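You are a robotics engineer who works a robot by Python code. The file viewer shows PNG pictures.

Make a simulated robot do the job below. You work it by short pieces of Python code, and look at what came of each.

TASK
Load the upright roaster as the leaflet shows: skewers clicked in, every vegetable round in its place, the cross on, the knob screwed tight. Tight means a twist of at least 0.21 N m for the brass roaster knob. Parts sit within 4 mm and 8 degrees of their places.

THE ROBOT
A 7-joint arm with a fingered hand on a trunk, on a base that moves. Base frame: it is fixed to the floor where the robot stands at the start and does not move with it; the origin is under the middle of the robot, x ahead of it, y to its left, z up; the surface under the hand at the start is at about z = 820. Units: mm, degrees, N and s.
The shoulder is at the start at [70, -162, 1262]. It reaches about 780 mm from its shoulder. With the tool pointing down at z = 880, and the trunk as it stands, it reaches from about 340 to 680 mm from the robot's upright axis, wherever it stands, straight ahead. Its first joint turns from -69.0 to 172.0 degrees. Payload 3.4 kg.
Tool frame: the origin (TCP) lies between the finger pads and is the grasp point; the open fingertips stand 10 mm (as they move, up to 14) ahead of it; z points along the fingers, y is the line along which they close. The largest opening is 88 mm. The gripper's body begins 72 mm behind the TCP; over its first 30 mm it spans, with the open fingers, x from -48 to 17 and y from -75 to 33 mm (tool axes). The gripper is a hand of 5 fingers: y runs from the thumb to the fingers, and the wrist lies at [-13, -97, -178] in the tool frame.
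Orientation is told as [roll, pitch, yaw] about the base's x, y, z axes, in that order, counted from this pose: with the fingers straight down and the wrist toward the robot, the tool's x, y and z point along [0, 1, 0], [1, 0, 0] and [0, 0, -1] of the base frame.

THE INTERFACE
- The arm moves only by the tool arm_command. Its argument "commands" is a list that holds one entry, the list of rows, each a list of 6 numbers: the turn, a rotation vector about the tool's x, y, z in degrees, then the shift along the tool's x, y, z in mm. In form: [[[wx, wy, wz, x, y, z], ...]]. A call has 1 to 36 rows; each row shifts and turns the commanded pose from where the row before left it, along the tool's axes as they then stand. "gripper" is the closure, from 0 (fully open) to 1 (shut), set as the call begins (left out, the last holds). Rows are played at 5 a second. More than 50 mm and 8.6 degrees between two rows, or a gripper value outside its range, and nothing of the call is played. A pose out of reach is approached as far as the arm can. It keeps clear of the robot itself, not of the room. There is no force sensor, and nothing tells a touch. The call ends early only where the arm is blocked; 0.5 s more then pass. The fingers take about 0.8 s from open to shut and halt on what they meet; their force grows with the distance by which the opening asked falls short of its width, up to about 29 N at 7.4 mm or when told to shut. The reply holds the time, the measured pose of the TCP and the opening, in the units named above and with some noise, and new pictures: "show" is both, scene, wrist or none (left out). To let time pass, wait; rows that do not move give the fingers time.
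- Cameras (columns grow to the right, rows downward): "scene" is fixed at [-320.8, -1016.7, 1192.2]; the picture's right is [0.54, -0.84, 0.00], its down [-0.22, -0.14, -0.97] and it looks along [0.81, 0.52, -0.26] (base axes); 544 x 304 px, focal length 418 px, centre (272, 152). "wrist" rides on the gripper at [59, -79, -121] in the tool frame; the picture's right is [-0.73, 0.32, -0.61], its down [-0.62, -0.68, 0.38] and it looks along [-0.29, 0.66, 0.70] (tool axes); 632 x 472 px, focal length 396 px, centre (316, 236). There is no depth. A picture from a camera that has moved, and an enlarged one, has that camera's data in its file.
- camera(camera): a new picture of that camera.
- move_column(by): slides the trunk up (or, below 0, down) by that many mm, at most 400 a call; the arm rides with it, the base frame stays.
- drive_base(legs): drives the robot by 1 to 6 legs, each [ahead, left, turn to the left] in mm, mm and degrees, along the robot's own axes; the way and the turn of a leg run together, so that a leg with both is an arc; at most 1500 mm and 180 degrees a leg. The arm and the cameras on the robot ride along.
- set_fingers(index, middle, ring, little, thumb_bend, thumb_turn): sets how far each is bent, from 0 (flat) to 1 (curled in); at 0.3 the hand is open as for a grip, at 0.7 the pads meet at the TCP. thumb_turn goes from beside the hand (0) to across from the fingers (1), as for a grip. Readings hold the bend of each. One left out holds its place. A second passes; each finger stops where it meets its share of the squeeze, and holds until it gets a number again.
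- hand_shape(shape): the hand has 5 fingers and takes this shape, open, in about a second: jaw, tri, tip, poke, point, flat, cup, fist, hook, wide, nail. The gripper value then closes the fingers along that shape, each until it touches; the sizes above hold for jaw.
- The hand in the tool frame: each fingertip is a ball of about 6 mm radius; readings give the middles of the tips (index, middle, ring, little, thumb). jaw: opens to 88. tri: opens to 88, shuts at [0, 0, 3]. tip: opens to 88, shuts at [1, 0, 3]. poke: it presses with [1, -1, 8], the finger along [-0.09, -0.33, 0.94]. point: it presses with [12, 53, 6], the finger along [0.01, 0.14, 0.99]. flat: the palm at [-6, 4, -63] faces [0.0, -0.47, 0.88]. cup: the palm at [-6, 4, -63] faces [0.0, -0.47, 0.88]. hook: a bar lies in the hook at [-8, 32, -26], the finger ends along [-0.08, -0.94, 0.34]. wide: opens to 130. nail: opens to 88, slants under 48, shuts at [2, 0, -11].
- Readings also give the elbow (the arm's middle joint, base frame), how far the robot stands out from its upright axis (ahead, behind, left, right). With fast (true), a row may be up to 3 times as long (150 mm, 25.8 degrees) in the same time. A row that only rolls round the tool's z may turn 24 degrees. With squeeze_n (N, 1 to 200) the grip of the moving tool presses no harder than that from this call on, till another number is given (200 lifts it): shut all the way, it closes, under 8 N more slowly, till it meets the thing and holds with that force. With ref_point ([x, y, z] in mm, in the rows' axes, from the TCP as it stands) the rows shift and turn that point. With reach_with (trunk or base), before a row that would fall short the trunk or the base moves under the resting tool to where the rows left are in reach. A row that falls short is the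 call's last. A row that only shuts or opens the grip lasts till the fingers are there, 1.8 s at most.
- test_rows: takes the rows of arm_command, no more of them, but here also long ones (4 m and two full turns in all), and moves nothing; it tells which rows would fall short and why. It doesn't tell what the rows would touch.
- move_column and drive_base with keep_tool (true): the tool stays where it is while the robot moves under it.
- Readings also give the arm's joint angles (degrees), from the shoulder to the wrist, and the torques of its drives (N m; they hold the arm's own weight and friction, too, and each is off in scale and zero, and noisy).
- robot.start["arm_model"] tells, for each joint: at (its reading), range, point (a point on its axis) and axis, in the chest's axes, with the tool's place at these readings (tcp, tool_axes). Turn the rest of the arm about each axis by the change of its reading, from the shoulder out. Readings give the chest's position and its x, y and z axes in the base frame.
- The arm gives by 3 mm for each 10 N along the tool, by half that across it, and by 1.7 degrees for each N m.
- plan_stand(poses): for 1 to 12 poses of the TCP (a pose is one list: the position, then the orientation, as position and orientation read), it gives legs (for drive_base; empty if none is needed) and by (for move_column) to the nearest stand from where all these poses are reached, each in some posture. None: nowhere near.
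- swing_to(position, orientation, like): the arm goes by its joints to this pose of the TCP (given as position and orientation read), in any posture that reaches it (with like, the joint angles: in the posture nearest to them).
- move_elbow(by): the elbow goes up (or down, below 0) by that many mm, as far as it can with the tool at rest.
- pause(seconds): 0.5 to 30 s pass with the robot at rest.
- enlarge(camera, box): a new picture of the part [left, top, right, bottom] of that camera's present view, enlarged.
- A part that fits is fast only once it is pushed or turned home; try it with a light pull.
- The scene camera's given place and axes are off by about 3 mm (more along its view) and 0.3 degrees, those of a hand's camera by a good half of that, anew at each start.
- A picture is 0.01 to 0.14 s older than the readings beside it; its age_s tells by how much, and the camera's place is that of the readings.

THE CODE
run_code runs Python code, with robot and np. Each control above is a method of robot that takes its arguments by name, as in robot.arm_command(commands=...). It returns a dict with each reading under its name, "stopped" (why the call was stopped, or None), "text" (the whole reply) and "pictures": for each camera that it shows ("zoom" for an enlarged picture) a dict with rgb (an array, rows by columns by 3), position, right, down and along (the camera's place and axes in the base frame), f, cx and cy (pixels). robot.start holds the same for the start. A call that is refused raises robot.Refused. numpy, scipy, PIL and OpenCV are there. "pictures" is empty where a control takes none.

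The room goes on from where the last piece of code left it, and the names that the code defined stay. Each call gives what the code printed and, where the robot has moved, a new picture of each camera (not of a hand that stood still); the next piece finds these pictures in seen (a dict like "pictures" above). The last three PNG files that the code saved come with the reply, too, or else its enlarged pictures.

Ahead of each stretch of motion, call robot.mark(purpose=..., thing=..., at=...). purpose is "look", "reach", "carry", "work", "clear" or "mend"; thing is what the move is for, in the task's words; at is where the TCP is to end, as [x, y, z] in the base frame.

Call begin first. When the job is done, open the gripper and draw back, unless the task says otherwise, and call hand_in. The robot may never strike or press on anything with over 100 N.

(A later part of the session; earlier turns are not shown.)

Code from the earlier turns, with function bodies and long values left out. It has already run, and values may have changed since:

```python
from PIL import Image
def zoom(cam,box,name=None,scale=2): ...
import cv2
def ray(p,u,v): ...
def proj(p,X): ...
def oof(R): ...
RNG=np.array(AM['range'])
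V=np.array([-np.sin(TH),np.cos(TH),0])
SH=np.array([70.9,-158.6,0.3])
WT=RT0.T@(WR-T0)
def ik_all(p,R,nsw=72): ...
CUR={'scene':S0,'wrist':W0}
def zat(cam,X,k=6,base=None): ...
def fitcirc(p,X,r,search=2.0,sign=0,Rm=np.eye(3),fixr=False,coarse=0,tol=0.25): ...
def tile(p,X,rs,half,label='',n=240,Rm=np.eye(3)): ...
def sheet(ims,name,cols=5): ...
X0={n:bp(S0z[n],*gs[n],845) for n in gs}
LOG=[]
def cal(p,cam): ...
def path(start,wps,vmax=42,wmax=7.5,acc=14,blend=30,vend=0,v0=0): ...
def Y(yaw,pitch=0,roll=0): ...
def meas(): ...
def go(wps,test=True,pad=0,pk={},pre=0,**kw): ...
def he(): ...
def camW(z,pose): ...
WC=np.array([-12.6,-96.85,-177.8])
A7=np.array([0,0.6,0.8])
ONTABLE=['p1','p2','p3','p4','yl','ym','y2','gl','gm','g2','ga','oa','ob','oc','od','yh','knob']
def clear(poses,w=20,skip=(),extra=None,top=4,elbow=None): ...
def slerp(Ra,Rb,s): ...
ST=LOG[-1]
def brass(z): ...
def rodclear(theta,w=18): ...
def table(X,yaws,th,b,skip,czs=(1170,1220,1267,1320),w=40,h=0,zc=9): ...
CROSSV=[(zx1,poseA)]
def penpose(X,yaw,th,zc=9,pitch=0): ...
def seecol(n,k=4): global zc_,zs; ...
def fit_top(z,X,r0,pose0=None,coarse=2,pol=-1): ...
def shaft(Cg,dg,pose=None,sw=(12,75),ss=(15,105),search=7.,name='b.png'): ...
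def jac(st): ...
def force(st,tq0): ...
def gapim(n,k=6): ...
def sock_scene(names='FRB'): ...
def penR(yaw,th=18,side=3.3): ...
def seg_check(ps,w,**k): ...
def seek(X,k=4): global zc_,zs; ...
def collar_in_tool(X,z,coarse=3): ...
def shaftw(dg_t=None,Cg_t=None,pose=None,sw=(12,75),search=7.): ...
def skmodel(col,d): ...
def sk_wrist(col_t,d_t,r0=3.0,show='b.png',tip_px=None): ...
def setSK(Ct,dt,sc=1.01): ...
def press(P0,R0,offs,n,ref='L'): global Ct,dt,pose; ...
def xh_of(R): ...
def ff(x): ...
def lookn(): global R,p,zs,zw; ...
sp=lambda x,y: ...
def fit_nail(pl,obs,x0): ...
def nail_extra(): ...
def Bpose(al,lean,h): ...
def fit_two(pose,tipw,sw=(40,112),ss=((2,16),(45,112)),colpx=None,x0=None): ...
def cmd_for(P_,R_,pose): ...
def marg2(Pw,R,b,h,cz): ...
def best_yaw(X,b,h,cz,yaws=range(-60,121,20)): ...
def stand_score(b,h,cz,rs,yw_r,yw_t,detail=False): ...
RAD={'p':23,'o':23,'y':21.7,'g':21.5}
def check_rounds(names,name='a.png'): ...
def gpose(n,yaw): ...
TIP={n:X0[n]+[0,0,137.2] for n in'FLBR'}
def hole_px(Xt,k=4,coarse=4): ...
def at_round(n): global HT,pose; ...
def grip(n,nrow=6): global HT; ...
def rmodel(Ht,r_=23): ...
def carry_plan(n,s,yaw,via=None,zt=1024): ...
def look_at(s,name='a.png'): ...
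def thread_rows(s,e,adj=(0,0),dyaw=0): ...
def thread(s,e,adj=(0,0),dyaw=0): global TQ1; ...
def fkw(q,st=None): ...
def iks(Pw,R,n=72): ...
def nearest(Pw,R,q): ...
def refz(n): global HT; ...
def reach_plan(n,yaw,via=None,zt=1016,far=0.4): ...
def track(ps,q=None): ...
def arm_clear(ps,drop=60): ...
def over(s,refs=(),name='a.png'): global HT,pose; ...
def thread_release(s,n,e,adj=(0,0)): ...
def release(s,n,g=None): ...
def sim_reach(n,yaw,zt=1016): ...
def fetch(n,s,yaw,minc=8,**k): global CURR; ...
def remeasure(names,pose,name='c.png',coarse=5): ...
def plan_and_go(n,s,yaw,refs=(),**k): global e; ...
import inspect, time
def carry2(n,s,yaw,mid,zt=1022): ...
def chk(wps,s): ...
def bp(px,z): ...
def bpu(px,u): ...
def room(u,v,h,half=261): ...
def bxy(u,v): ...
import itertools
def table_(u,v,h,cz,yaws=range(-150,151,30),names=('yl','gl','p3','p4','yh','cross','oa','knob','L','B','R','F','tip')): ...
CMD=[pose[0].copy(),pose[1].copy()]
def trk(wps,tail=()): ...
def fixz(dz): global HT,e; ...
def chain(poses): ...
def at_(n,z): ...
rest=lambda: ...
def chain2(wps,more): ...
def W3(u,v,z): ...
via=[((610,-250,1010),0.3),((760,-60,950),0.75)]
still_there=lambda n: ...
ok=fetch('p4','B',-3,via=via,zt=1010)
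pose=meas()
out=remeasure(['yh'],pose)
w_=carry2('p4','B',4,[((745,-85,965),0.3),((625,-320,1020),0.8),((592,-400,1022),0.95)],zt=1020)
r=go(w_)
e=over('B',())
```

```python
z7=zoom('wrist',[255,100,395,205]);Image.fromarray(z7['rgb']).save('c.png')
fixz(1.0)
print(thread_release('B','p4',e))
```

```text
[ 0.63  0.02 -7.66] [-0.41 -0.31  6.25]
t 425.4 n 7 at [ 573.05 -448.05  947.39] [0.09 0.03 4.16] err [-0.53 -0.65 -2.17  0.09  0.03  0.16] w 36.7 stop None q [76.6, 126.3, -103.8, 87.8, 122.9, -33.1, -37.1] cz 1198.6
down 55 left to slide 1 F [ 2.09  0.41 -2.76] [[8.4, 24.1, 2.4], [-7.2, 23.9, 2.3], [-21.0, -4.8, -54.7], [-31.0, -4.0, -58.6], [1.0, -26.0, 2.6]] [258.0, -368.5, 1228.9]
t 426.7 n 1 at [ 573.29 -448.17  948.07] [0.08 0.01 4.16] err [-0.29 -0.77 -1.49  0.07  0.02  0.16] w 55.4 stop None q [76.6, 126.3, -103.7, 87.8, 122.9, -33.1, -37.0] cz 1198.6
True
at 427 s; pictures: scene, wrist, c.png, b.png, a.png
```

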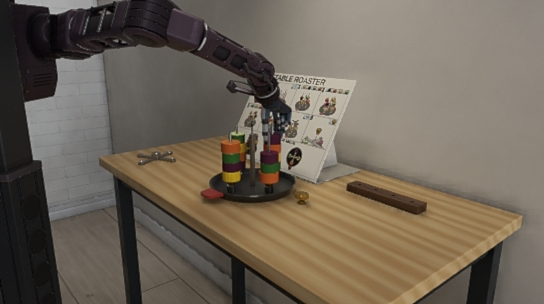

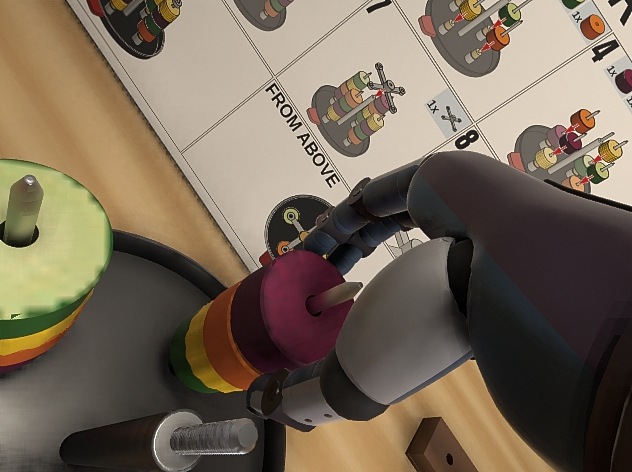

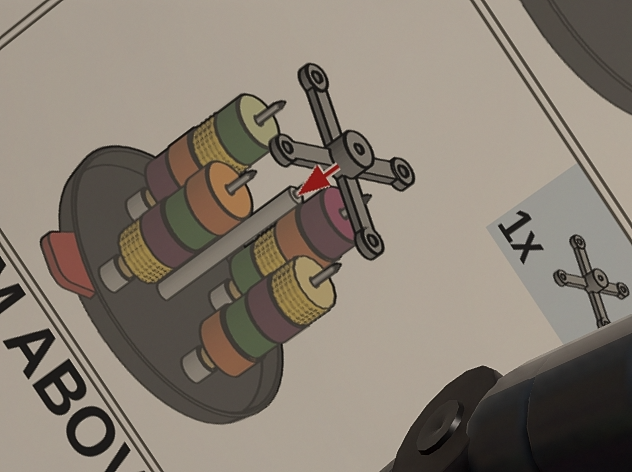

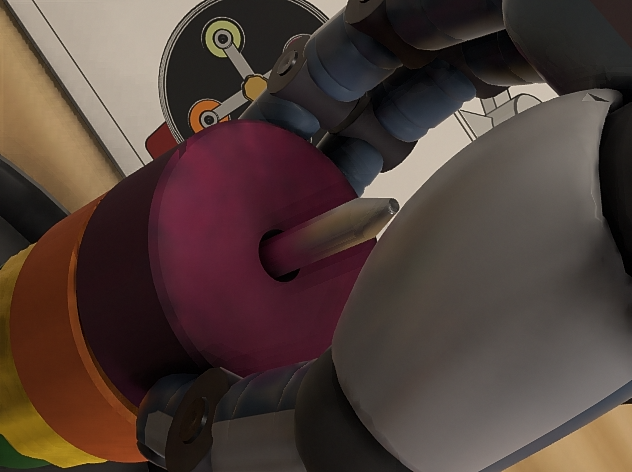

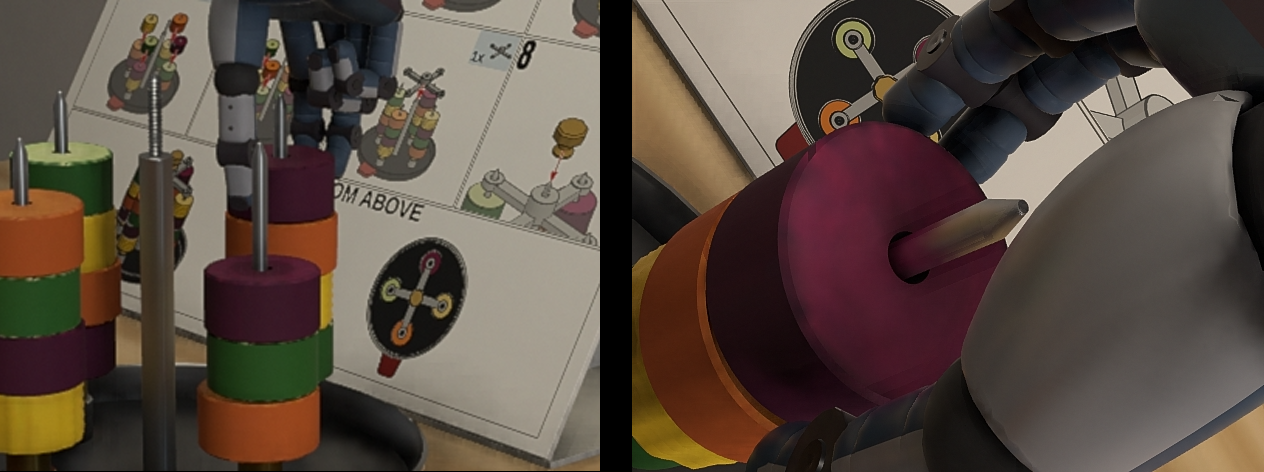

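```python
via=[((612,-320,1012),0.3),((745,-85,950),0.85)]
def plan_yh(yaw):
    Pg,Rg=gpose('yh',yaw)
    return [(np.r_[CMD[0][:2],1012],CMD[1],34,18)]+[(np.array(v,float),slerp(CMD[1],Rg,k),None,50) for v,k in via]+[(Pg+[0,0,55]+4*V,Rg,None,28),(Pg,Rg,20)],Pg
for yaw in (-35,-25,-15):
    wps,Pg=plan_yh(yaw);ps=path(CMD,wps);print(yaw,clear(path(CMD,wps,vmax=8,wmax=1.5),60,top=4,skip=('yh','table','skB')),arm_clear(ps,0));trk(wps)
    print(chain2(wps,[((780,-90,960),yaw)]+rest()[19:]))
```

```text
-35 [('post', (17.8, 0, (0, -40, -14))), ('leaflet', (23.9, 73, (-36, 17, -66))), ('skL', (32.8, 11, (0, -36, 2))), ('skR', (38.6, 0, (0, -36, 2)))] (70, 'leaflet', 18, array([ 555., -154., 1066.]))
  end [  73.   47. -101.   50.   55.  -53.   84.] q6 -81.0 24.0 margin 0.0 j 6 elbow [ 576. -158. 1126.] max step 108.0
(23, 'would fall short: row 21, 22, 23 (row 21: joint 3, 6 at its end (1 is at the shoulder); short by 206.0 mm and 7.0 degrees; another posture of the arm reaches the last pose; with reach_with the robot l')
-25 [('post', (17.8, 0, (0, -40, -14))), ('leaflet', (25.2, 64, (-36, 17, -66))), ('skL', (33.0, 11, (0, -36, 2))), ('skR', (38.6, 0, (0, -36, 2)))] (58, 'leaflet', 18, array([ 555., -176., 1084.]))
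  end [  77.   49. -110.   53.   59.  -44.   78.] q6 -72.0 -23.0 margin 9.0 j 6 elbow [ 575. -169. 1139.] max step 45.0
(23, 'every row is in reach')
-15 [('post', (17.8, 0, (0, -40, -14))), ('leaflet', (22.6, 73, (-12, -60, -129))), ('skL', (33.2, 11, (0, -36, 2))), ('skR', (38.6, 0, (0, -36, 2)))] (46, 'leaflet', 18, array([ 539., -176., 1054.]))
  end [ 50.  48. -50.  54.  38. -54.  49.] q6 -76.0 -20.0 margin 5.0 j 6 elbow [ 544. -183. 1069.] max step 19.0
(23, 'every row is in reach')
at 427 s; pictures: scene, wrist
```

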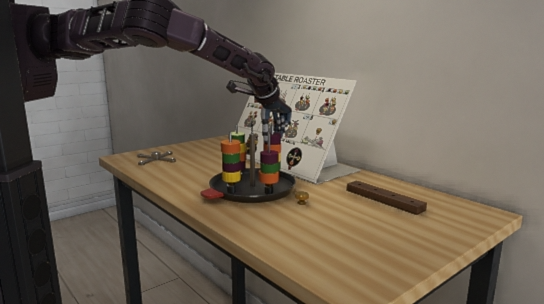

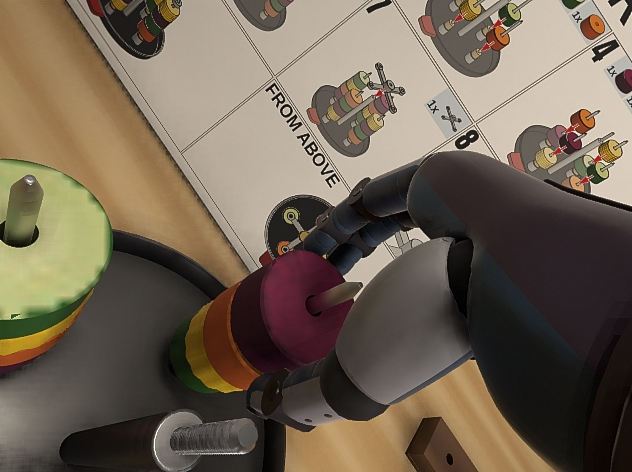

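```python
wps,Pg=plan_yh(-22);print(chain2(wps,[((780,-90,960),-20)]+rest()[19:]))
robot.mark(purpose='reach',thing='yellow vegetable round',at=Pg.round().tolist())
r=go(wps,gripper=0.3);print(r['elbow']);t1=at_round('yh');sheet([t1],'c.png')
```

```text
(23, 'every row is in reach')
t 431.8 n 19 at [ 886.2  -121.01  838.41] [ -0.09   0.1  -22.07] err [-0.96 -0.24 -0.99 -0.04  0.12 -0.07] w 63.3 stop None q [53.3, 48.9, -58.3, 54.7, 37.2, -56.5, 60.4] cz 1199.0
[548.4, -181.5, 1079.4]
yh hole in tool [ 1.4  -0.2  -6.49] r 3.98 e 0.07
at 432 s; pictures: scene, wrist, c.png
```

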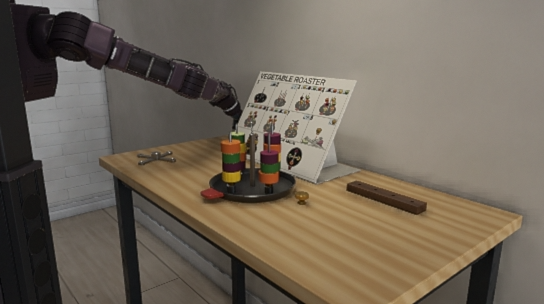

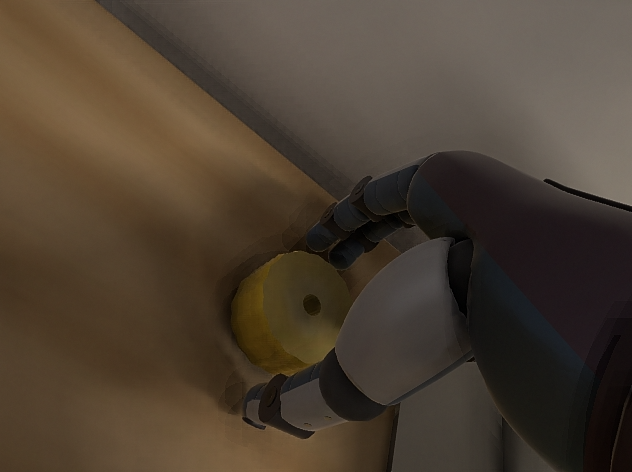

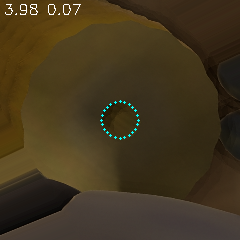

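```python
robot.mark(purpose='carry',thing='yellow vegetable round',at=(TIP['R']-[0,0,31]).round().tolist())
t2=grip('yh');refz('yh');sheet([t1,t2],'c.png');CURR=RAD['y'];ONTABLE[:]=[k for k in ONTABLE if k!='yh']
for yaw in(-33,-20,-5):
    w_=carry2('yh','R',yaw,[((740,-90,960),0.2),((590,-330,1034),0.65),((520,-445,1034),0.93)],zt=1030);print(yaw);chk(w_,'R');trk(w_,[(w_[-1][0]-[0,0,z_],w_[-1][1]) for z_ in(20,40,54)])
    print(clear(path(CMD,w_,vmax=8,wmax=1.5),46,extra=rmodel(HT),top=2,skip=('table','skR','post','skL','skB')))
```

```text
t 433.8 n 7 at [ 886.35 -120.9   838.14] [ -0.09   0.2  -22.04] err [-1.04 -1.22 -1.26 -0.01  0.22 -0.04] w 35.8 stop None q [53.5, 48.7, -58.3, 54.3, 37.2, -56.4, 60.2] cz 1199.0
[[6.8, 24.3, 3.5], [-8.3, 21.8, 2.6], [-21.2, -6.2, -50.0], [-30.1, -6.8, -54.0], [0.7, -28.6, 2.7]] hole [ 0.8  -1.44 -6.49] r 3.97 e 0.08
hole [ 0.65 -1.23 -6.19]
-33
21 every row is in reach [('skR', (8.7, 80, (-11, -10, 11))), ('post', (15.5, 71, (5, -15, 11))), ('leaflet', (21.1, 7, (-35, 15, -36)))] [('skF', (34.2, 3, (0, -38, -14))), ('skB', (45.6, 3, (7, 36, -10)))] (58, 'leaflet', 0, array([ 551., -181., 1080.]))
  end [110. 146. -99. 100.  66. -59.  14.] q6 -81.0 -57.0 margin 0.0 j 6 elbow [ 170. -331. 1113.] max step 21.0
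[('leaflet', (21.1, 10, (-35, 15, -36))), ('skF', (59.3, 83, (5, -15, 11)))]
-20
20 every row is in reach [('skR', (8.7, 80, (-3, 13, 11))), ('post', (15.4, 72, (12, -10, 11))), ('leaflet', (21.2, 7, (-35, 15, -36)))] [('skB', (37.6, 3, (7, 36, -10))), ('skF', (41.0, 3, (0, -38, -14)))] (58, 'leaflet', 0, array([ 551., -182., 1080.]))
  end [  22.  126. -109.   95.   74.   26.   54.] q6 -81.0 32.0 margin 0.0 j 6 elbow [ 340. -329. 1344.] max step 52.0
[('leaflet', (21.2, 10, (-35, 15, -36))), ('skF', (59.3, 83, (12, -10, 11)))]
-5
20 every row is in reach [('skR', (8.7, 80, (12, 7, 11))), ('post', (15.5, 71, (12, -10, 11))), ('leaflet', (21.4, 7, (-35, 15, -36)))] [('skB', (30.0, 3, (7, 38, -15))), ('post', (48.8, 3, (8, 26, -55)))] (58, 'leaflet', 0, array([ 551., -182., 1080.]))
  end [  23.  123. -112.   87.   59.   37.   57.] q6 -80.0 42.0 margin 1.0 j 6 elbow [ 344. -335. 1331.] max step 19.0
[('leaflet', (21.4, 10, (-35, 15, -36))), ('skF', (59.0, 83, (12, -10, 11)))]
at 434 s; pictures: scene, wrist, c.png
```

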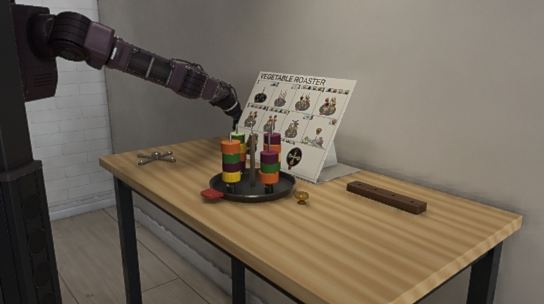

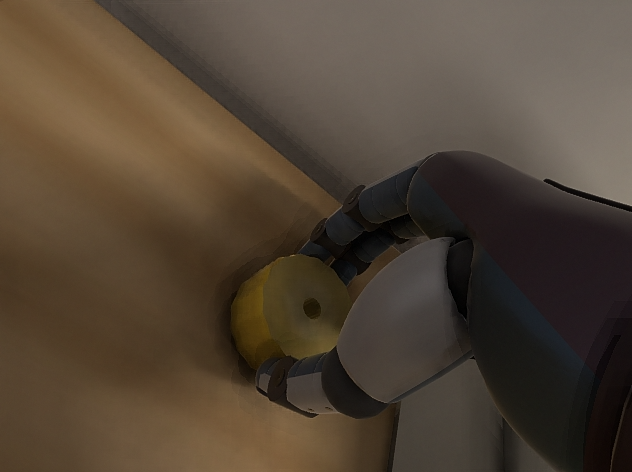

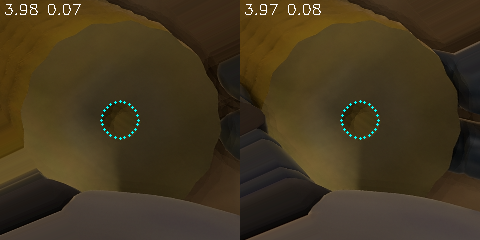

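```python
for yaw in(-33,-25):
    w_=carry2('yh','R',yaw,[((742,-80,955),0.2),((590,-330,1034),0.65),((520,-445,1034),0.93)],zt=1030)
    for yc in (60,80,100):
        print(yaw,yc,chain2(w_,[(at_('R',950),yaw),(at_('R',1020),yaw),((540,-380,1020),0),((590,-200,980),yc*.6),(at_('cross',900),yc),(at_('cross',835),yc),(at_('cross',900),yc),((590,-200,1000),yc*.6),(at_('tip',1030),yc-90),(at_('tip',980),yc-90)]))
w_=carry2('yh','R',-33,[((742,-80,955),0.2),((590,-330,1034),0.65),((520,-445,1034),0.93)],zt=1030);chk(w_,'R')
```

```text
-33 60 (31, 'every row is in reach')
-33 80 (31, 'every row is in reach')
-33 100 (31, 'every row is in reach')
-25 60 (31, 'every row is in reach')
-25 80 (31, 'every row is in reach')
-25 100 (31, 'every row is in reach')
21 every row is in reach [('skR', (8.7, 81, (-11, -10, 11))), ('post', (15.5, 72, (5, -15, 11))), ('leaflet', (24.7, 5, (-36, 17, -66)))] [('skF', (34.2, 3, (0, -38, -14))), ('skB', (45.6, 3, (7, 36, -10)))] (58, 'leaflet', 0, array([ 551., -181., 1080.]))
at 434 s; pictures: scene, wrist
```

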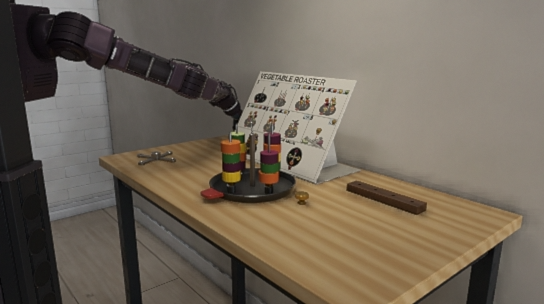

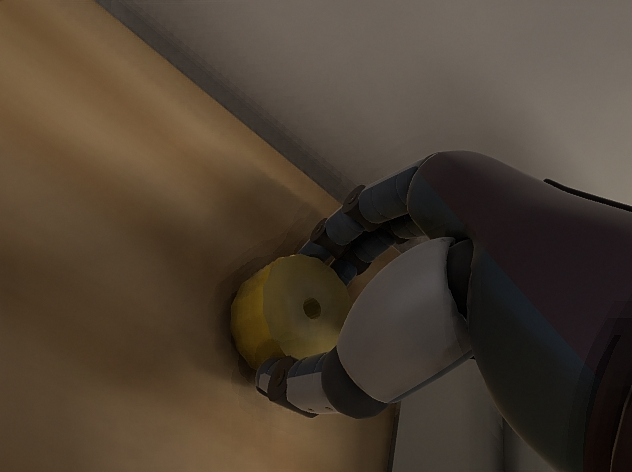

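```python
r=go(w_);print(r['fingertips'],r['elbow']);e=over('R',())
```

```text
t 439.2 n 21 at [ 491.37 -493.26 1004.35] [ -0.28   0.15 -32.92] err [-0.11 -1.55 -1.03 -0.15  0.28  0.08] w 35.7 stop None q [81.6, 143.6, -94.2, 102.6, 80.9, -44.6, 22.3] cz 1199.0
[[7.0, 23.5, 3.4], [-6.9, 22.2, 3.5], [-21.4, -4.1, -54.7], [-31.6, -5.9, -59.2], [-0.6, -26.2, 2.5]] [169.0, -346.8, 1231.9]
hole in tool [ 1.03 -0.62 -6.19] r 4.20 bottom-tip [ 0.51 -1.6   4.97]
at 439 s; pictures: scene, wrist, a.png
```

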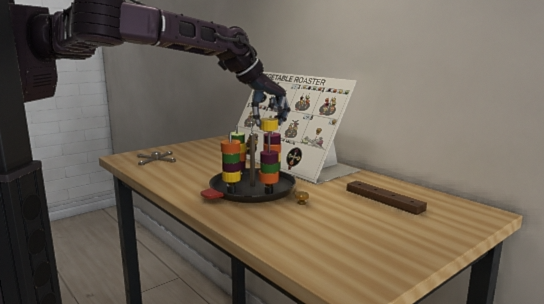

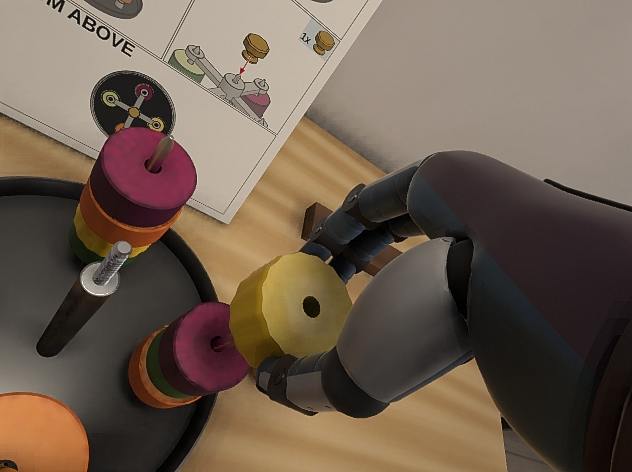

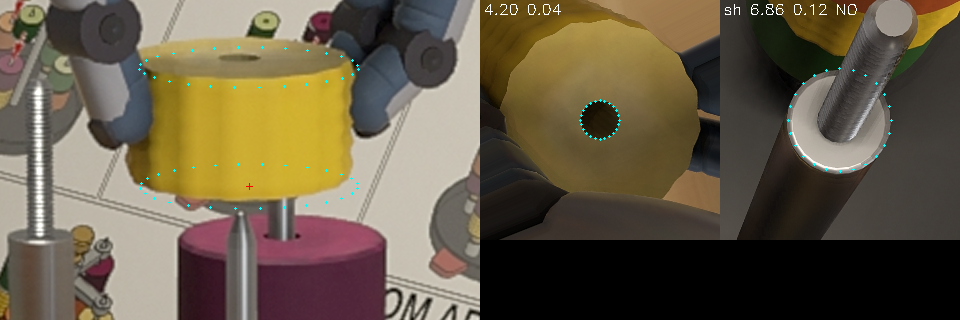

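```python
z8=zoom('wrist',[160,10,350,152]);Image.fromarray(z8['rgb']).save('c.png')
fixz(1.8)
print(thread_release('R','yh',e))
```

```text
[ 1.94 -1.86 -7.99] [-0.04 -0.16  6.77]
t 441.0 n 7 at [ 490.16 -491.62  948.46] [ -0.09   0.07 -33.01] err [-1.36 -0.06 -1.05 -0.04  0.11 -0.01] w 35.5 stop None q [88.2, 142.1, -104.8, 101.0, 72.6, -39.4, 25.3] cz 1199.7
down 56 left to slide 1 F [ 3.08 -0.98 -4.04] [[7.0, 23.5, 3.4], [-7.8, 21.2, 3.7], [-21.4, -4.1, -54.7], [-31.6, -5.9, -59.2], [1.9, -26.9, 3.1]] [171.5, -347.2, 1199.2]
t 442.4 n 1 at [ 490.41 -491.43  948.62] [ -0.11   0.13 -33.  ] err [-1.11  0.13 -0.89 -0.02  0.16  0.  ] w 52.3 stop None q [88.1, 142.1, -104.7, 101.0, 72.6, -39.4, 25.3] cz 1199.5
True
at 442 s; pictures: scene, wrist, c.png, b.png, a.png
```

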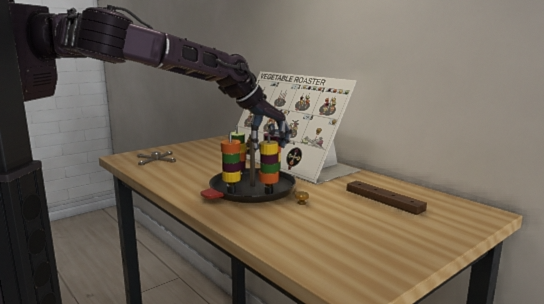

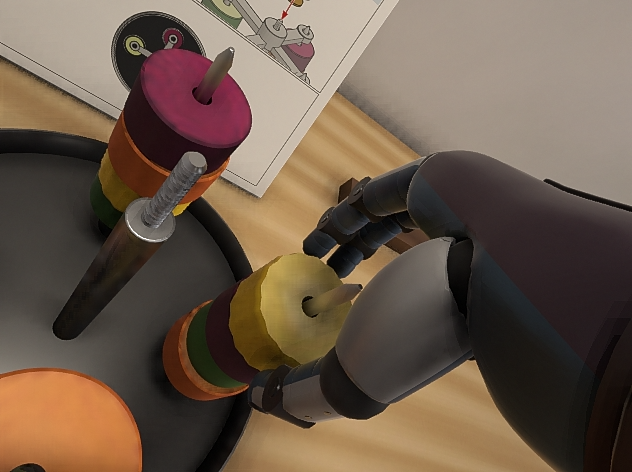

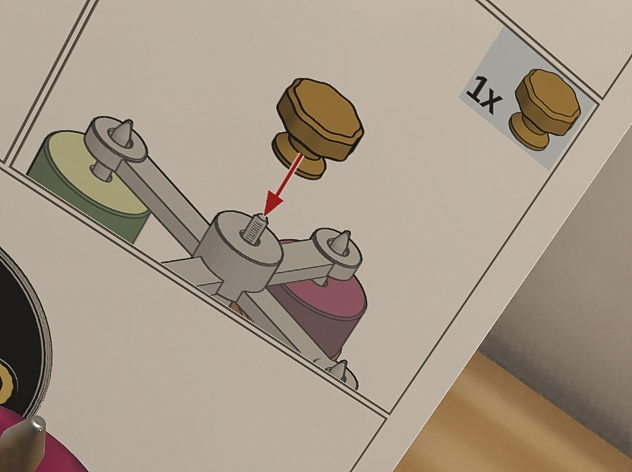

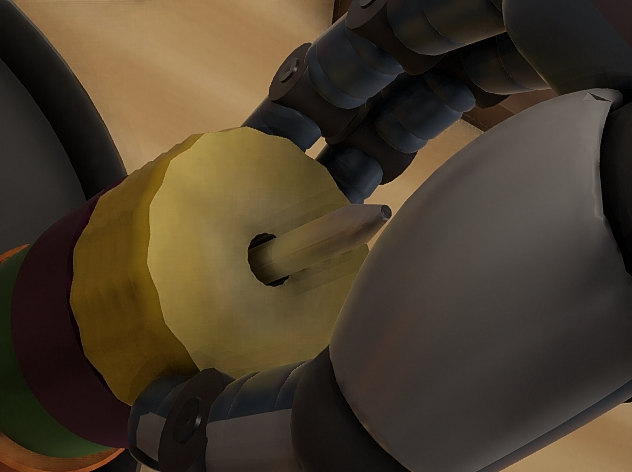

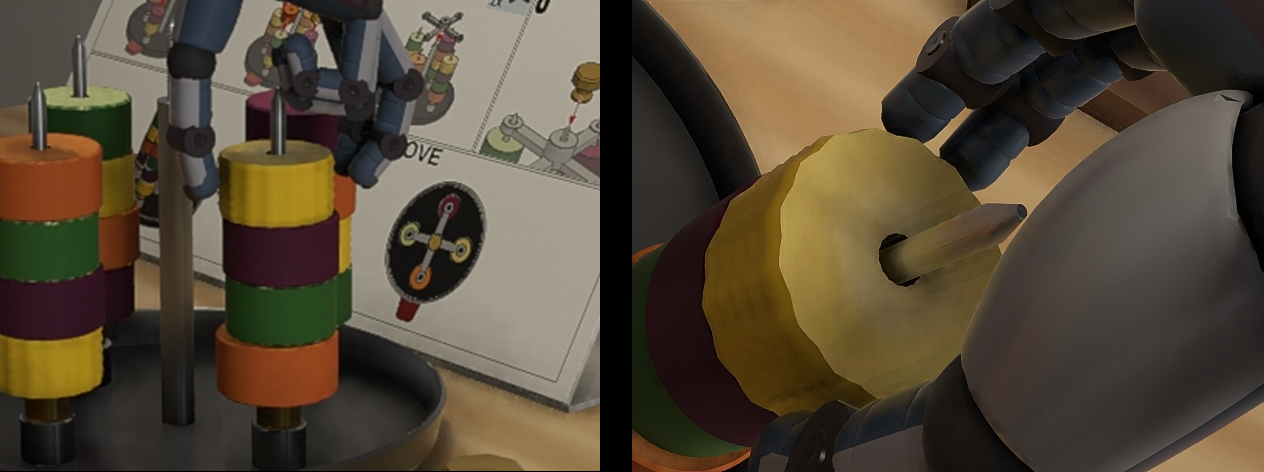

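```python
TIPV=[]
pose=meas()
for k,X_ in(('B',TIP['B']),('R',TIP['R']),('tip',X0['tip']),('sh',X0['sh'])):
    zz=zat('wrist',X_,6,camW(CUR['wrist'],pose));TIPV.append((k,zz,pose))
zc=zat('scene',X0['cross']-[0,0,10],6);CS=cal(zc,'scene')
ims=[np.clip((z['rgb']/255.)**0.7*255,0,255).astype(np.uint8) for z,p in CROSSV]
print([i.shape for i in ims],[(p[0].round(),oof(p[1]).round()) for z,p in CROSSV])
s=cv2.resize(zc['rgb'],None,fx=632/zc['rgb'].shape[1],fy=632/zc['rgb'].shape[1]);s=np.vstack([s,np.zeros((472-s.shape[0],632,3),np.uint8)])
Image.fromarray(np.vstack([np.hstack(ims[:2]),np.hstack([ims[2],s])])).save('a.png')
```

```text
[(472, 632, 3), (472, 632, 3), (472, 632, 3)] [(array([ 530., -364.,  957.]), array([ 6., -0., 85.])), (array([ 576., -449.,  935.]), array([17., -4., 72.])), (array([ 451., -206.,  903.]), array([ 0.,  0., 65.]))]
at 442 s; pictures: a.png
```

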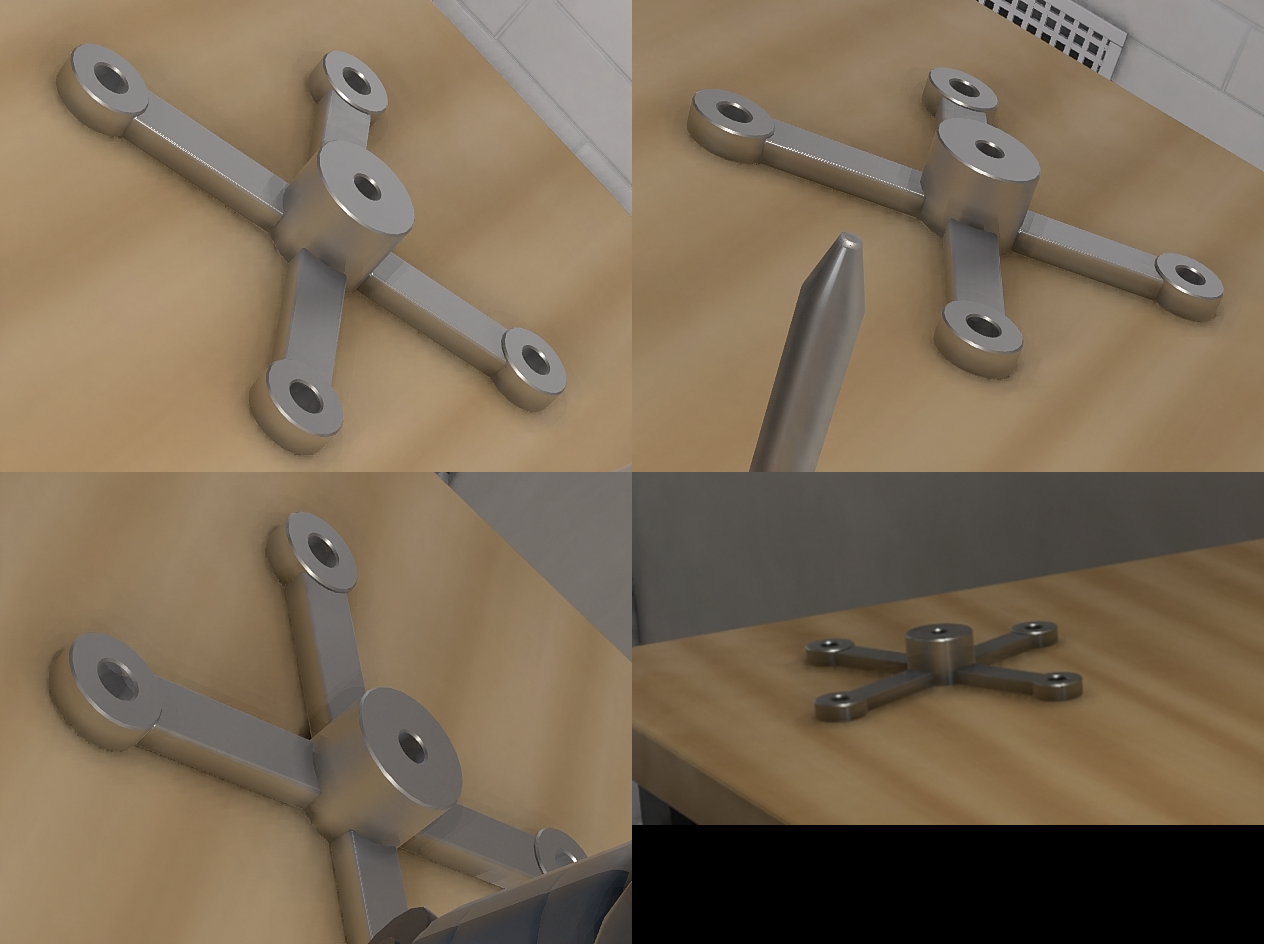

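```python
from scipy.optimize import least_squares
cams=[camW(z,p) for z,p in CROSSV]+[CS];ks=zc['rgb'].shape[1]/632
# hole centres: hub, then arms a0..a3 (a0 points to about -x, counter-clockwise from above)
PX=[{'h':(367,187),0:(110.5,77.5),3:(355,81),2:(535.5,359.5),1:(306,396)},
    {'h':(990-632,148.5),0:(734.5-632,111.5),3:(964-632,87.5),2:(1190-632,275),1:(983.5-632,325.5)},
    {'h':(413,746-472),0:(118.5,679.5-472),3:(323,549.5-472)},
    {'h':((939-632)*ks,(631-472)*ks),0:((840-632)*ks,(699-472)*ks),3:((829-632)*ks,(645.5-472)*ks),2:((1034-632)*ks,(627-472)*ks),1:((1058-632)*ks,(680-472)*ks)}]
for c,P_ in zip(cams,PX):
    out=[]
    for k,p in P_.items():
        o,d=ray(c,*p);z=845 if k=='h' else 830;out.append((k,(o+d*(z-o[2])/d[2])[:2].round(1)))
    print(out)
def cpts(x):
    D={'h':np.array([x[0],x[1],x[2]])}
    for k in range(4):a=np.radians(x[4]+90*k);D[k]=np.array([x[0]+x[5]*np.cos(a),x[1]+x[5]*np.sin(a),x[3]])
    return D
def resid(x):
    D=cpts(x);out=[]
    for i,(c,P_) in enumerate(zip(cams,PX)):
        for k,p in P_.items():out+=list(proj(c,D[k])-p-x[6+2*i:8+2*i])
    return np.r_[out,x[6:]*0.3,(x[5]-66)*3]
s=least_squares(resid,np.r_[567,-5,845,830,200,66,np.zeros(8)]);print(s.x,np.abs(s.fun).max());CX=s.x
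```

```text
[('h', array([561.6, -14.6])), (0, array([496.7, -21. ])), (3, array([553.2,  51.7])), (2, array([627. ,  -4.1])), (1, array([570.4, -77.5]))]
[('h', array([562.8, -15.6])), (0, array([497.7, -21.3])), (3, array([554.5,  51.3])), (2, array([627.8,  -5.6])), (1, array([571.2, -78.3]))]
[('h', array([560.5, -12.5])), (0, array([496.7, -19.5])), (3, array([553.1,  54. ]))]
[('h', array([558.5, -15.1])), (0, array([494.3, -22. ])), (3, array([550.7,  51.4])), (2, array([625.5,  -4.9])), (1, array([566.9, -80.6]))]
[562.98  -9.43 842.63 828.51 187.36  66.07   2.52  -0.12  -0.13  -1.29  -0.59   0.28  -0.58   0.03] 0.987815890853068
at 442 s; pictures: none, as the robot has not moved
```

```python
D=cpts(CX);ts=[]
for i in (0,2):
    c=cams[i]
    for k,r0,half in(('h',14,20),(0,10,14)):
        cc,rr,ee=fitcirc(c,D[k],r0,2.5,-1,coarse=1.5);c2,r2,e2=fitcirc(c,D[k],3.8,1.0,1,coarse=1.5)
        print(i,k,cc.round(1),round(rr,2),round(ee,2),c2.round(1),round(r2,2),round(e2,2));ts.append(tile(c,c2,[rr,r2],half,'%s'%k,n=300))
row1=np.hstack(ts)
row2=np.hstack([cv2.resize(z['rgb'],(300,224)) for k,z,p in TIPV])
big=tile(cams[0],np.r_[CX[:2],827],[66],85,n=680)
Image.fromarray(np.vstack([row1,row2])).save('a.png');Image.fromarray(big).save('b.png')
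print(TIP,X0['tip'])
```

```text
0 h [562.5 -10.3 842.6] 14.42 0.06 [562.6 -10.1 842.6] 4.22 0.06
0 0 [497.1 -18.6 828.5] 10.45 0.08 [497.1 -19.2 828.5] 4.34 0.22
2 h [562.3 -10.3 842.6] 14.59 0.11 [562.7 -10.1 842.6] 3.61 0.1
2 0 [497.3 -18.5 828.5] 10.75 0.19 [497.3 -18.3 828.5] 4.33 0.12
{'F': array([ 447.57, -407.64,  981.56]), 'L': array([ 530.44, -364.4 ,  981.56]), 'B': array([ 573.69, -447.26,  981.57]), 'R': array([ 490.82, -490.51,  981.56])} [ 510.63 -427.37  997.93]
at 442 s; pictures: a.png, b.png
```

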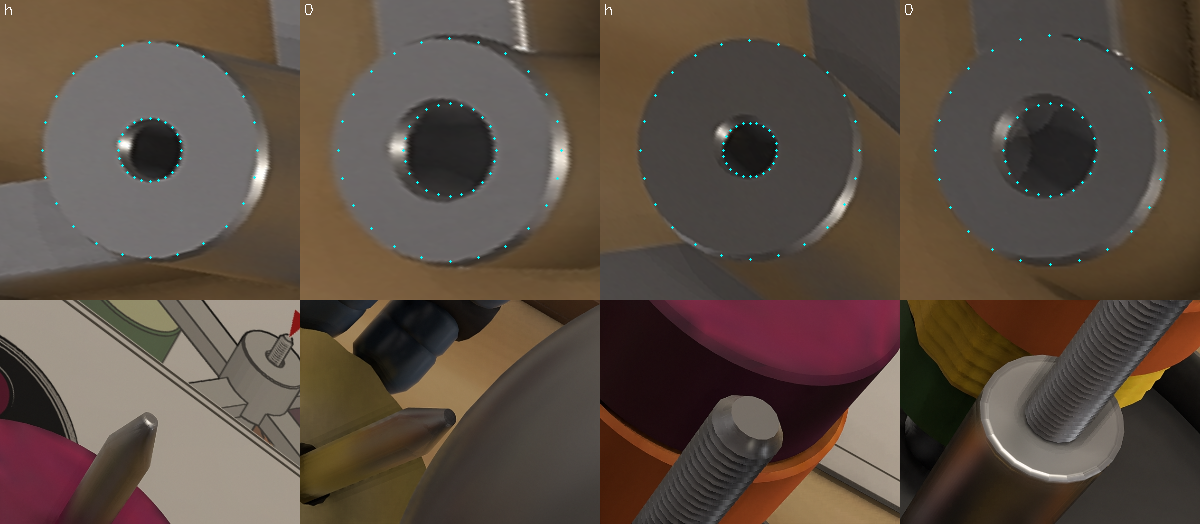

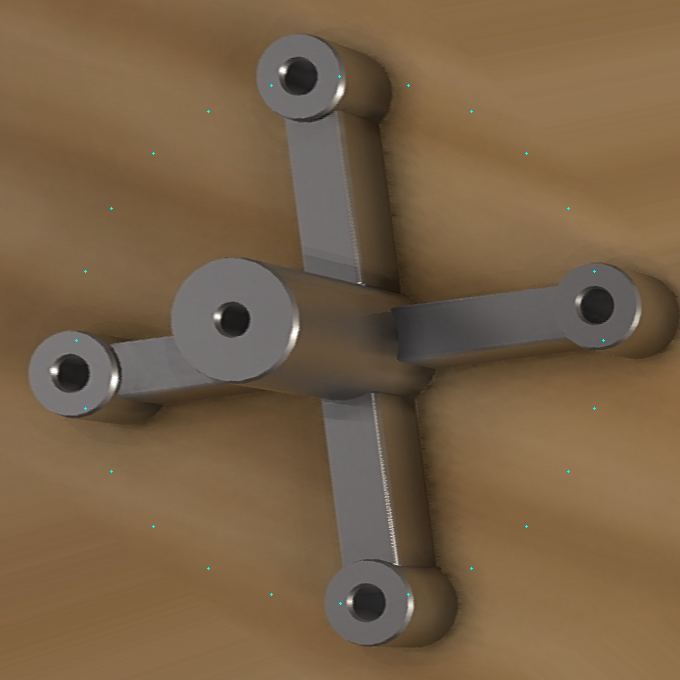

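```python
print(SH,WT,WC,A7,[l["joints allow a turn about the tool's z of"] for l in LOG[-6:]])
def sols(p,R,n=90,mm=4):
    o=ik_all(p,R,n)
    if o is None:return np.zeros((0,7)),np.zeros((0,3))
    Q,el=o;ok=np.minimum(Q-RNG[:,0],RNG[:,1]-Q).min(1)>mm;return Q[ok],el[ok]
def sweep(p,q,y0,step,S):
    y=y0;qs=[q]
    while abs(y-y0)<500:
        k=int(round(y+step))%360
        if k not in S:S[k]=sols(p,Y(k))
        Q,el=S[k]
        if not len(Q):break
        d=np.linalg.norm(Q-q,axis=1);i=d.argmin()
        if np.abs(Q[i]-q).max()>22:break
        q=Q[i];y+=step;qs.append(q)
    return y,qs
t0=time.time();res=[]
for dx,dy,dz in itertools.product((200,270,340,400),(-200,-100,0,100),(-290,-370,-435)):
    p=SH+[dx,dy,0];p[2]=dz;S={};Q,el=sols(p,Y(30),36)
    ok=(Q[:,5]<0)&(Q[:,0]>0)&(Q[:,2]<0)&(el[:,1]<SH[1]-30);best=[]
    for q in Q[ok]:
        a,_=sweep(p,q,30,6,S);b,qs=sweep(p,_[-1],a,-6,S);best.append((a-b,a,b))
    if best:res.append((np.median([b[0] for b in best]),dx,dy,dz,len(best),min(best),max(best)))
res.sort(key=lambda a:-a[0])
for x in res:print(x)
print(time.time()-t0)
```

```text
[  70.9 -158.6    0.3] [ -12.6   -96.85 -177.78] [ -12.6   -96.85 -177.8 ] [0.  0.6 0.8] [[20.0, -50.0], [40.0, -40.0], [40.0, -40.0], [150.0, -80.0], [150.0, -80.0], [150.0, -80.0]]
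(np.float64(270.0), 270, -100, -435, 3, (78, 48, -30), (270, 240, -30))
(np.float64(246.0), 270, 0, -370, 5, (60, 60, 0), (246, 246, 0))
(np.float64(204.0), 400, -200, -370, 8, (72, 96, 24), (204, 90, -114))
(np.float64(198.0), 340, 0, -290, 6, (198, 180, -18), (198, 180, -18))
(np.float64(186.0), 270, 100, -370, 9, (66, 84, 18), (186, 282, 96))
(np.float64(186.0), 340, -100, -290, 4, (186, 150, -36), (186, 150, -36))
(np.float64(186.0), 400, -100, -290, 7, (186, 126, -60), (186, 126, -60))
(np.float64(174.0), 400, -200, -290, 6, (174, 96, -78), (174, 96, -78))
(np.float64(150.0), 270, -100, -370, 1, (150, 204, 54), (150, 204, 54))
(np.float64(144.0), 340, 0, -370, 9, (78, 54, -24), (144, 222, 78))
(np.float64(144.0), 340, 100, -370, 9, (90, 66, -24), (144, 228, 84))
(np.float64(144.0), 340, 100, -435, 11, (72, 72, 0), (144, 228, 84))
(np.float64(129.0), 340, -100, -435, 6, (78, 42, -36), (138, 192, 54))
(np.float64(120.0), 340, -100, -370, 5, (78, 36, -42), (120, 180, 60))
(np.float64(120.0), 340, 0, -435, 8, (78, 60, -18), (150, 222, 72))
(np.float64(114.0), 200, -200, -290, 8, (114, 108, -6), (222, 216, -6))
(np.float64(114.0), 270, -200, -290, 5, (36, 72, 36), (120, 78, -42))
(np.float64(114.0), 340, 100, -290, 6, (114, 66, -48), (114, 198, 84))
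(np.float64(96.0), 340, -200, -370, 2, (96, 126, 30), (96, 126, 30))
(np.float64(96.0), 340, -200, -435, 5, (96, 126, 30), (96, 126, 30))
(np.float64(96.0), 400, 0, -370, 10, (96, 156, 60), (138, 48, -90))
(np.float64(90.0), 400, 0, -435, 12, (90, 150, 60), (150, 54, -96))
(np.float64(84.0), 400, -100, -370, 9, (84, 132, 48), (132, 36, -96))
(np.float64(84.0), 400, -100, -435, 10, (84, 126, 42), (162, 36, -126))
(np.float64(84.0), 400, 0, -290, 7, (84, 144, 60), (126, 48, -78))
(np.float64(84.0), 400, 100, -290, 7, (84, 156, 72), (150, 60, -90))
(np.float64(84.0), 400, 100, -370, 10, (84, 156, 72), (144, 60, -84))
(np.float64(78.0), 200, -100, -435, 1, (78, 54, -24), (78, 54, -24))
(np.float64(78.0), 200, 0, -435, 3, (72, 72, 0), (246, 246, 0))
(np.float64(78.0), 200, 100, -435, 7, (78, 96, 18), (306, 258, -48))
(np.float64(78.0), 400, 100, -435, 12, (78, 150, 72), (150, 60, -90))
(np.float64(75.0), 270, 0, -435, 6, (72, 66, -6), (168, 252, 84))
(np.float64(72.0), 270, 100, -435, 8, (72, 84, 12), (162, 264, 102))
(np.float64(66.0), 200, -200, -370, 2, (66, 78, 12), (66, 78, 12))
(np.float64(60.0), 400, -200, -435, 8, (60, 84, 24), (66, 90, 24))
(np.float64(36.0), 270, -100, -290, 1, (36, 54, 18), (36, 54, 18))
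(np.float64(24.0), 200, -100, -370, 1, (24, 42, 18), (24, 42, 18))
(np.float64(0.0), 270, -200, -370, 1, (0, 30, 30), (0, 30, 30))
(np.float64(0.0), 270, -200, -435, 2, (0, 30, 30), (0, 30, 30))
2.4536359310150146
at 442 s; pictures: none, as the robot has not moved
```

```python
def fixed_elbow(p,mm=6):
    """for each elbow height/side choice: longest continuous yaw interval"""
    yaws=np.arange(-180,361,6);N=72;ALL=[]
    for y in yaws[:60]:ALL.append(ik_all(p,Y(y),N))
    ALL=(ALL*2)[:len(yaws)];out=[]
    for sw in range(-30,181,10):  # 0: elbow straight up, 90: to the right, 180: down
      for wb in(0,1):
        run=0;qp=None;best=(0,);Qs=[];Es=[]
        for y,o in zip(yaws,ALL):
            q=None
            if o is not None:
                Q,el=o;W=p+Y(y)@WT-SH;w=W/np.linalg.norm(W);upv=np.array([0,0,1.])-w*w[2];upv/=np.linalg.norm(upv);rt=np.cross(w,upv)
                dsr=np.cos(np.radians(sw))*upv+np.sin(np.radians(sw))*rt;i=((el[:N]-SH)@dsr).argmax()
                for j in(i+N*wb,i+N*wb+2*N):
                    if np.minimum(Q[j]-RNG[:,0],RNG[:,1]-Q[j]).min()>mm and (qp is None or np.abs(Q[j]-qp).max()<35):q=Q[j];e_=el[j];break
            if q is None:run=0;qp=None;Qs=[];Es=[];continue
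            run+=1;qp=q;Qs.append(q);Es.append(e_)
            if run>best[0]:best=(run,y-(run-1)*6,y,np.array(Qs),np.array(Es))
        if best[0]>1:out.append(((best[0]-1)*6,sw,wb,int(best[1]),int(best[2]),best[3].min(0).round().astype(int).tolist(),best[3].max(0).round().astype(int).tolist()))
    return sorted(out,key=lambda a:-a[0])
res=[];t0=time.time()
for dx,dy,dz in itertools.product((200,260,320,380),(-200,-100,0,100,200),(-200,-280,-360,-435)):
    p=SH+[dx,dy,0];p[2]=dz;o=fixed_elbow(p)
    if o:res.append((o[0][0],dx,dy,dz,o[0],[(a[0],a[1]) for a in o[1:5]]))
res.sort(key=lambda a:-a[0])
for x in res[:24]:print(x)
print(time.time()-t0)
```

```text
(282, 260, -200, -280, (282, 30, 1, 6, 288, [-55, 121, -42, 92, -135, 11, -49], [-15, 140, 8, 137, 155, 71, 52]), [(168, 20), (138, 10), (132, -30), (132, 60)])
(246, 200, -200, -280, (246, 30, 1, 6, 252, [-47, 117, -65, 105, -110, 11, -52], [4, 137, 0, 138, 147, 66, 51]), [(204, 20), (168, 40), (144, -30), (126, 40)])
(222, 200, -200, -200, (222, 30, 1, 18, 240, [-30, 128, -64, 109, -87, 7, -5], [14, 139, -7, 138, 51, 74, 64]), [(138, -20), (132, 20), (126, 40), (108, -10)])
(216, 200, 0, -435, (216, 60, 0, 6, 222, [39, 26, -136, 105, -19, -74, -137], [80, 70, -107, 134, 112, -18, 108]), [(186, 70), (162, 80), (144, 60), (144, 90)])
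(210, 200, -100, -435, (210, 60, 0, -24, 186, [-35, 53, -126, 100, -15, -75, -139], [75, 80, -20, 132, 117, -15, 116]), [(186, 70), (162, 80), (144, 90), (138, 50)])
(204, 200, -200, -435, (204, 60, 0, -48, 156, [-59, 69, -109, 85, -7, -74, -146], [62, 80, 9, 125, 129, -11, 121]), [(174, 70), (162, 50), (162, 50), (156, 80)])
(204, 200, 100, -435, (204, 60, 0, 48, 252, [69, -2, -140, 100, -14, -74, -143], [81, 45, -131, 130, 116, -17, 91]), [(180, 70), (156, 80), (150, 60), (150, 90)])
(204, 260, 0, -435, (204, 60, 0, 0, 204, [59, 28, -132, 91, -10, -74, -142], [79, 64, -119, 128, 125, -14, 116]), [(174, 70), (162, 80), (138, 90), (132, 50)])
(198, 260, -100, -435, (198, 60, 0, -24, 174, [19, 48, -123, 86, -7, -73, -143], [75, 78, -73, 125, 128, -14, 123]), [(174, 70), (168, 50), (162, 50), (162, 80)])
(198, 260, 100, -435, (198, 60, 0, 24, 222, [73, 6, -141, 86, -7, -74, -145], [80, 42, -128, 125, 127, -13, 114]), [(174, 70), (156, 80), (144, 90), (126, 60)])
(192, 260, -200, -435, (192, 60, 0, -54, 138, [-29, 62, -110, 71, -1, -74, -143], [65, 80, -18, 118, 136, -12, 130]), [(168, 70), (156, 80), (138, 50), (138, 50)])
(192, 320, 100, -435, (192, 60, 0, 0, 192, [76, 9, -140, 69, 0, -75, -144], [79, 39, -125, 117, 138, -11, 132]), [(174, 70), (156, 80), (138, 90), (132, 100)])
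(186, 320, -100, -435, (186, 60, 0, -36, 150, [52, 45, -127, 69, 1, -74, -139], [72, 72, -102, 117, 138, -12, 132]), [(168, 70), (156, 80), (144, 90), (132, 100)])
(186, 320, 200, -435, (186, 60, 0, -6, 180, [75, -5, -140, 54, 7, -74, -135], [81, 20, -127, 109, 144, -11, 144]), [(168, 70), (150, 80), (144, 90), (126, 100)])
(180, 260, 200, -360, (180, 60, 0, 24, 204, [87, -5, -139, 84, 10, -75, -133], [92, 24, -126, 130, 137, -17, 127]), [(156, 70), (138, 80), (132, 90), (114, 50)])
(180, 320, -100, -360, (180, 60, 0, -30, 150, [84, 49, -139, 82, 11, -75, -135], [93, 77, -121, 129, 138, -15, 124]), [(156, 70), (144, 80), (126, 90), (108, 100)])
(174, 320, 0, -360, (174, 60, 0, -6, 168, [87, 34, -139, 86, 8, -73, -132], [91, 61, -125, 132, 136, -15, 120]), [(162, 70), (138, 80), (126, 90), (108, 100)])
(174, 320, 0, -435, (174, 70, 0, -12, 162, [56, 33, -122, 74, 2, -74, -131], [72, 60, -107, 119, 124, -17, 117]), [(156, 80), (144, 90), (138, 50), (132, 50)])
(174, 320, 100, -360, (174, 60, 0, 6, 180, [87, 16, -138, 82, 11, -74, -131], [91, 42, -125, 129, 138, -15, 123]), [(156, 70), (138, 80), (126, 90), (114, 100)])
(174, 380, -200, -360, (174, 60, 0, -72, 102, [79, 55, -137, 52, 26, -75, -124], [95, 77, -117, 109, 149, -15, 137]), [(156, 70), (138, 80), (126, 90), (114, 100)])
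(174, 380, 100, -360, (174, 60, 0, -18, 156, [85, 17, -135, 65, 20, -74, -126], [92, 39, -123, 117, 145, -15, 136]), [(156, 70), (138, 80), (126, 90), (108, 100)])
(174, 380, 200, -360, (174, 60, 0, -18, 156, [83, 0, -133, 53, 25, -75, -122], [92, 21, -123, 109, 148, -14, 139]), [(150, 70), (138, 80), (126, 90), (108, 50)])
(168, 200, 200, -360, (168, 60, 0, 60, 228, [87, -11, -140, 97, 3, -74, -134], [92, 20, -127, 136, 129, -16, 98]), [(156, 70), (144, 80), (126, 90), (108, 50)])
(168, 200, 200, -435, (168, 70, 0, 54, 222, [71, -9, -138, 85, -3, -75, -133], [76, 24, -125, 124, 119, -21, 96]), [(156, 80), (144, 60), (138, 90), (126, 60)])
42.874200105667114
at 442 s; pictures: none, as the robot has not moved
```

```python
def strokes(a,b,n=1,z=1012):
    P=[(at_('R',1020),-33),(at_('tip',1030),-33+(a+33)/2),(at_('tip',z),a)]
    for i in range(n):P+=[(at_('tip',z),y) for y in np.linspace(a,b,7)[1:]]+[(at_('tip',z),y) for y in np.linspace(b,a,7)[1:]]
    return chain(P)
for a,b in((60,-30),(75,-45),(80,-70),(70,-100),(50,-130),(30,-150),(100,-20)):print(a,b,strokes(a,b)[:150])
p=np.array(ST['chest axes'])@(at_('tip',1012)-ST['chest position']);print(p-SH,p);print(*fixed_elbow(p,3)[:6],sep='\n')
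```

```text
60 -30 every row is in reach
75 -45 every row is in reach
80 -70 would fall short: row 3, 15 (row 3: joint 5, 6 at its end (1 is at the shoulder); short by 1.0 mm and 6.0 degrees; the last pose is in reach with the 
70 -100 every row is in reach
50 -130 every row is in reach
30 -150 every row is in reach
100 -20 would fall short: row 3, 4, 14, 15 (row 3: joint 6 at its end (1 is at the shoulder); short by 4.0 mm and 23.0 degrees; no clear posture reaches the l
[  49.25 -426.51 -186.44] [ 120.15 -585.11 -186.14]
(156, 60, 0, -120, 36, [52, 125, -96, 72, 57, -77, -104], [66, 143, -81, 121, 153, -25, 121])
(138, 50, 0, -138, 0, [36, 126, -97, 91, 57, -77, -81], [57, 143, -72, 121, 161, -18, 135])
(138, 70, 0, -108, 30, [65, 127, -95, 75, 56, -77, -93], [75, 144, -86, 121, 142, -34, 107])
(132, 20, 0, 168, 300, [-6, 125, -93, 85, -17, -78, 125], [22, 141, -59, 121, 127, -8, 160])
(126, -30, 0, -120, 6, [140, 31, 82, 88, -111, -78, -145], [158, 54, 105, 121, -41, -3, -79])
(126, 30, 0, -180, -54, [5, 124, -94, 92, 30, -78, 98], [32, 141, -60, 121, 115, -4, 152])
at 442 s; pictures: scene, wrist
```

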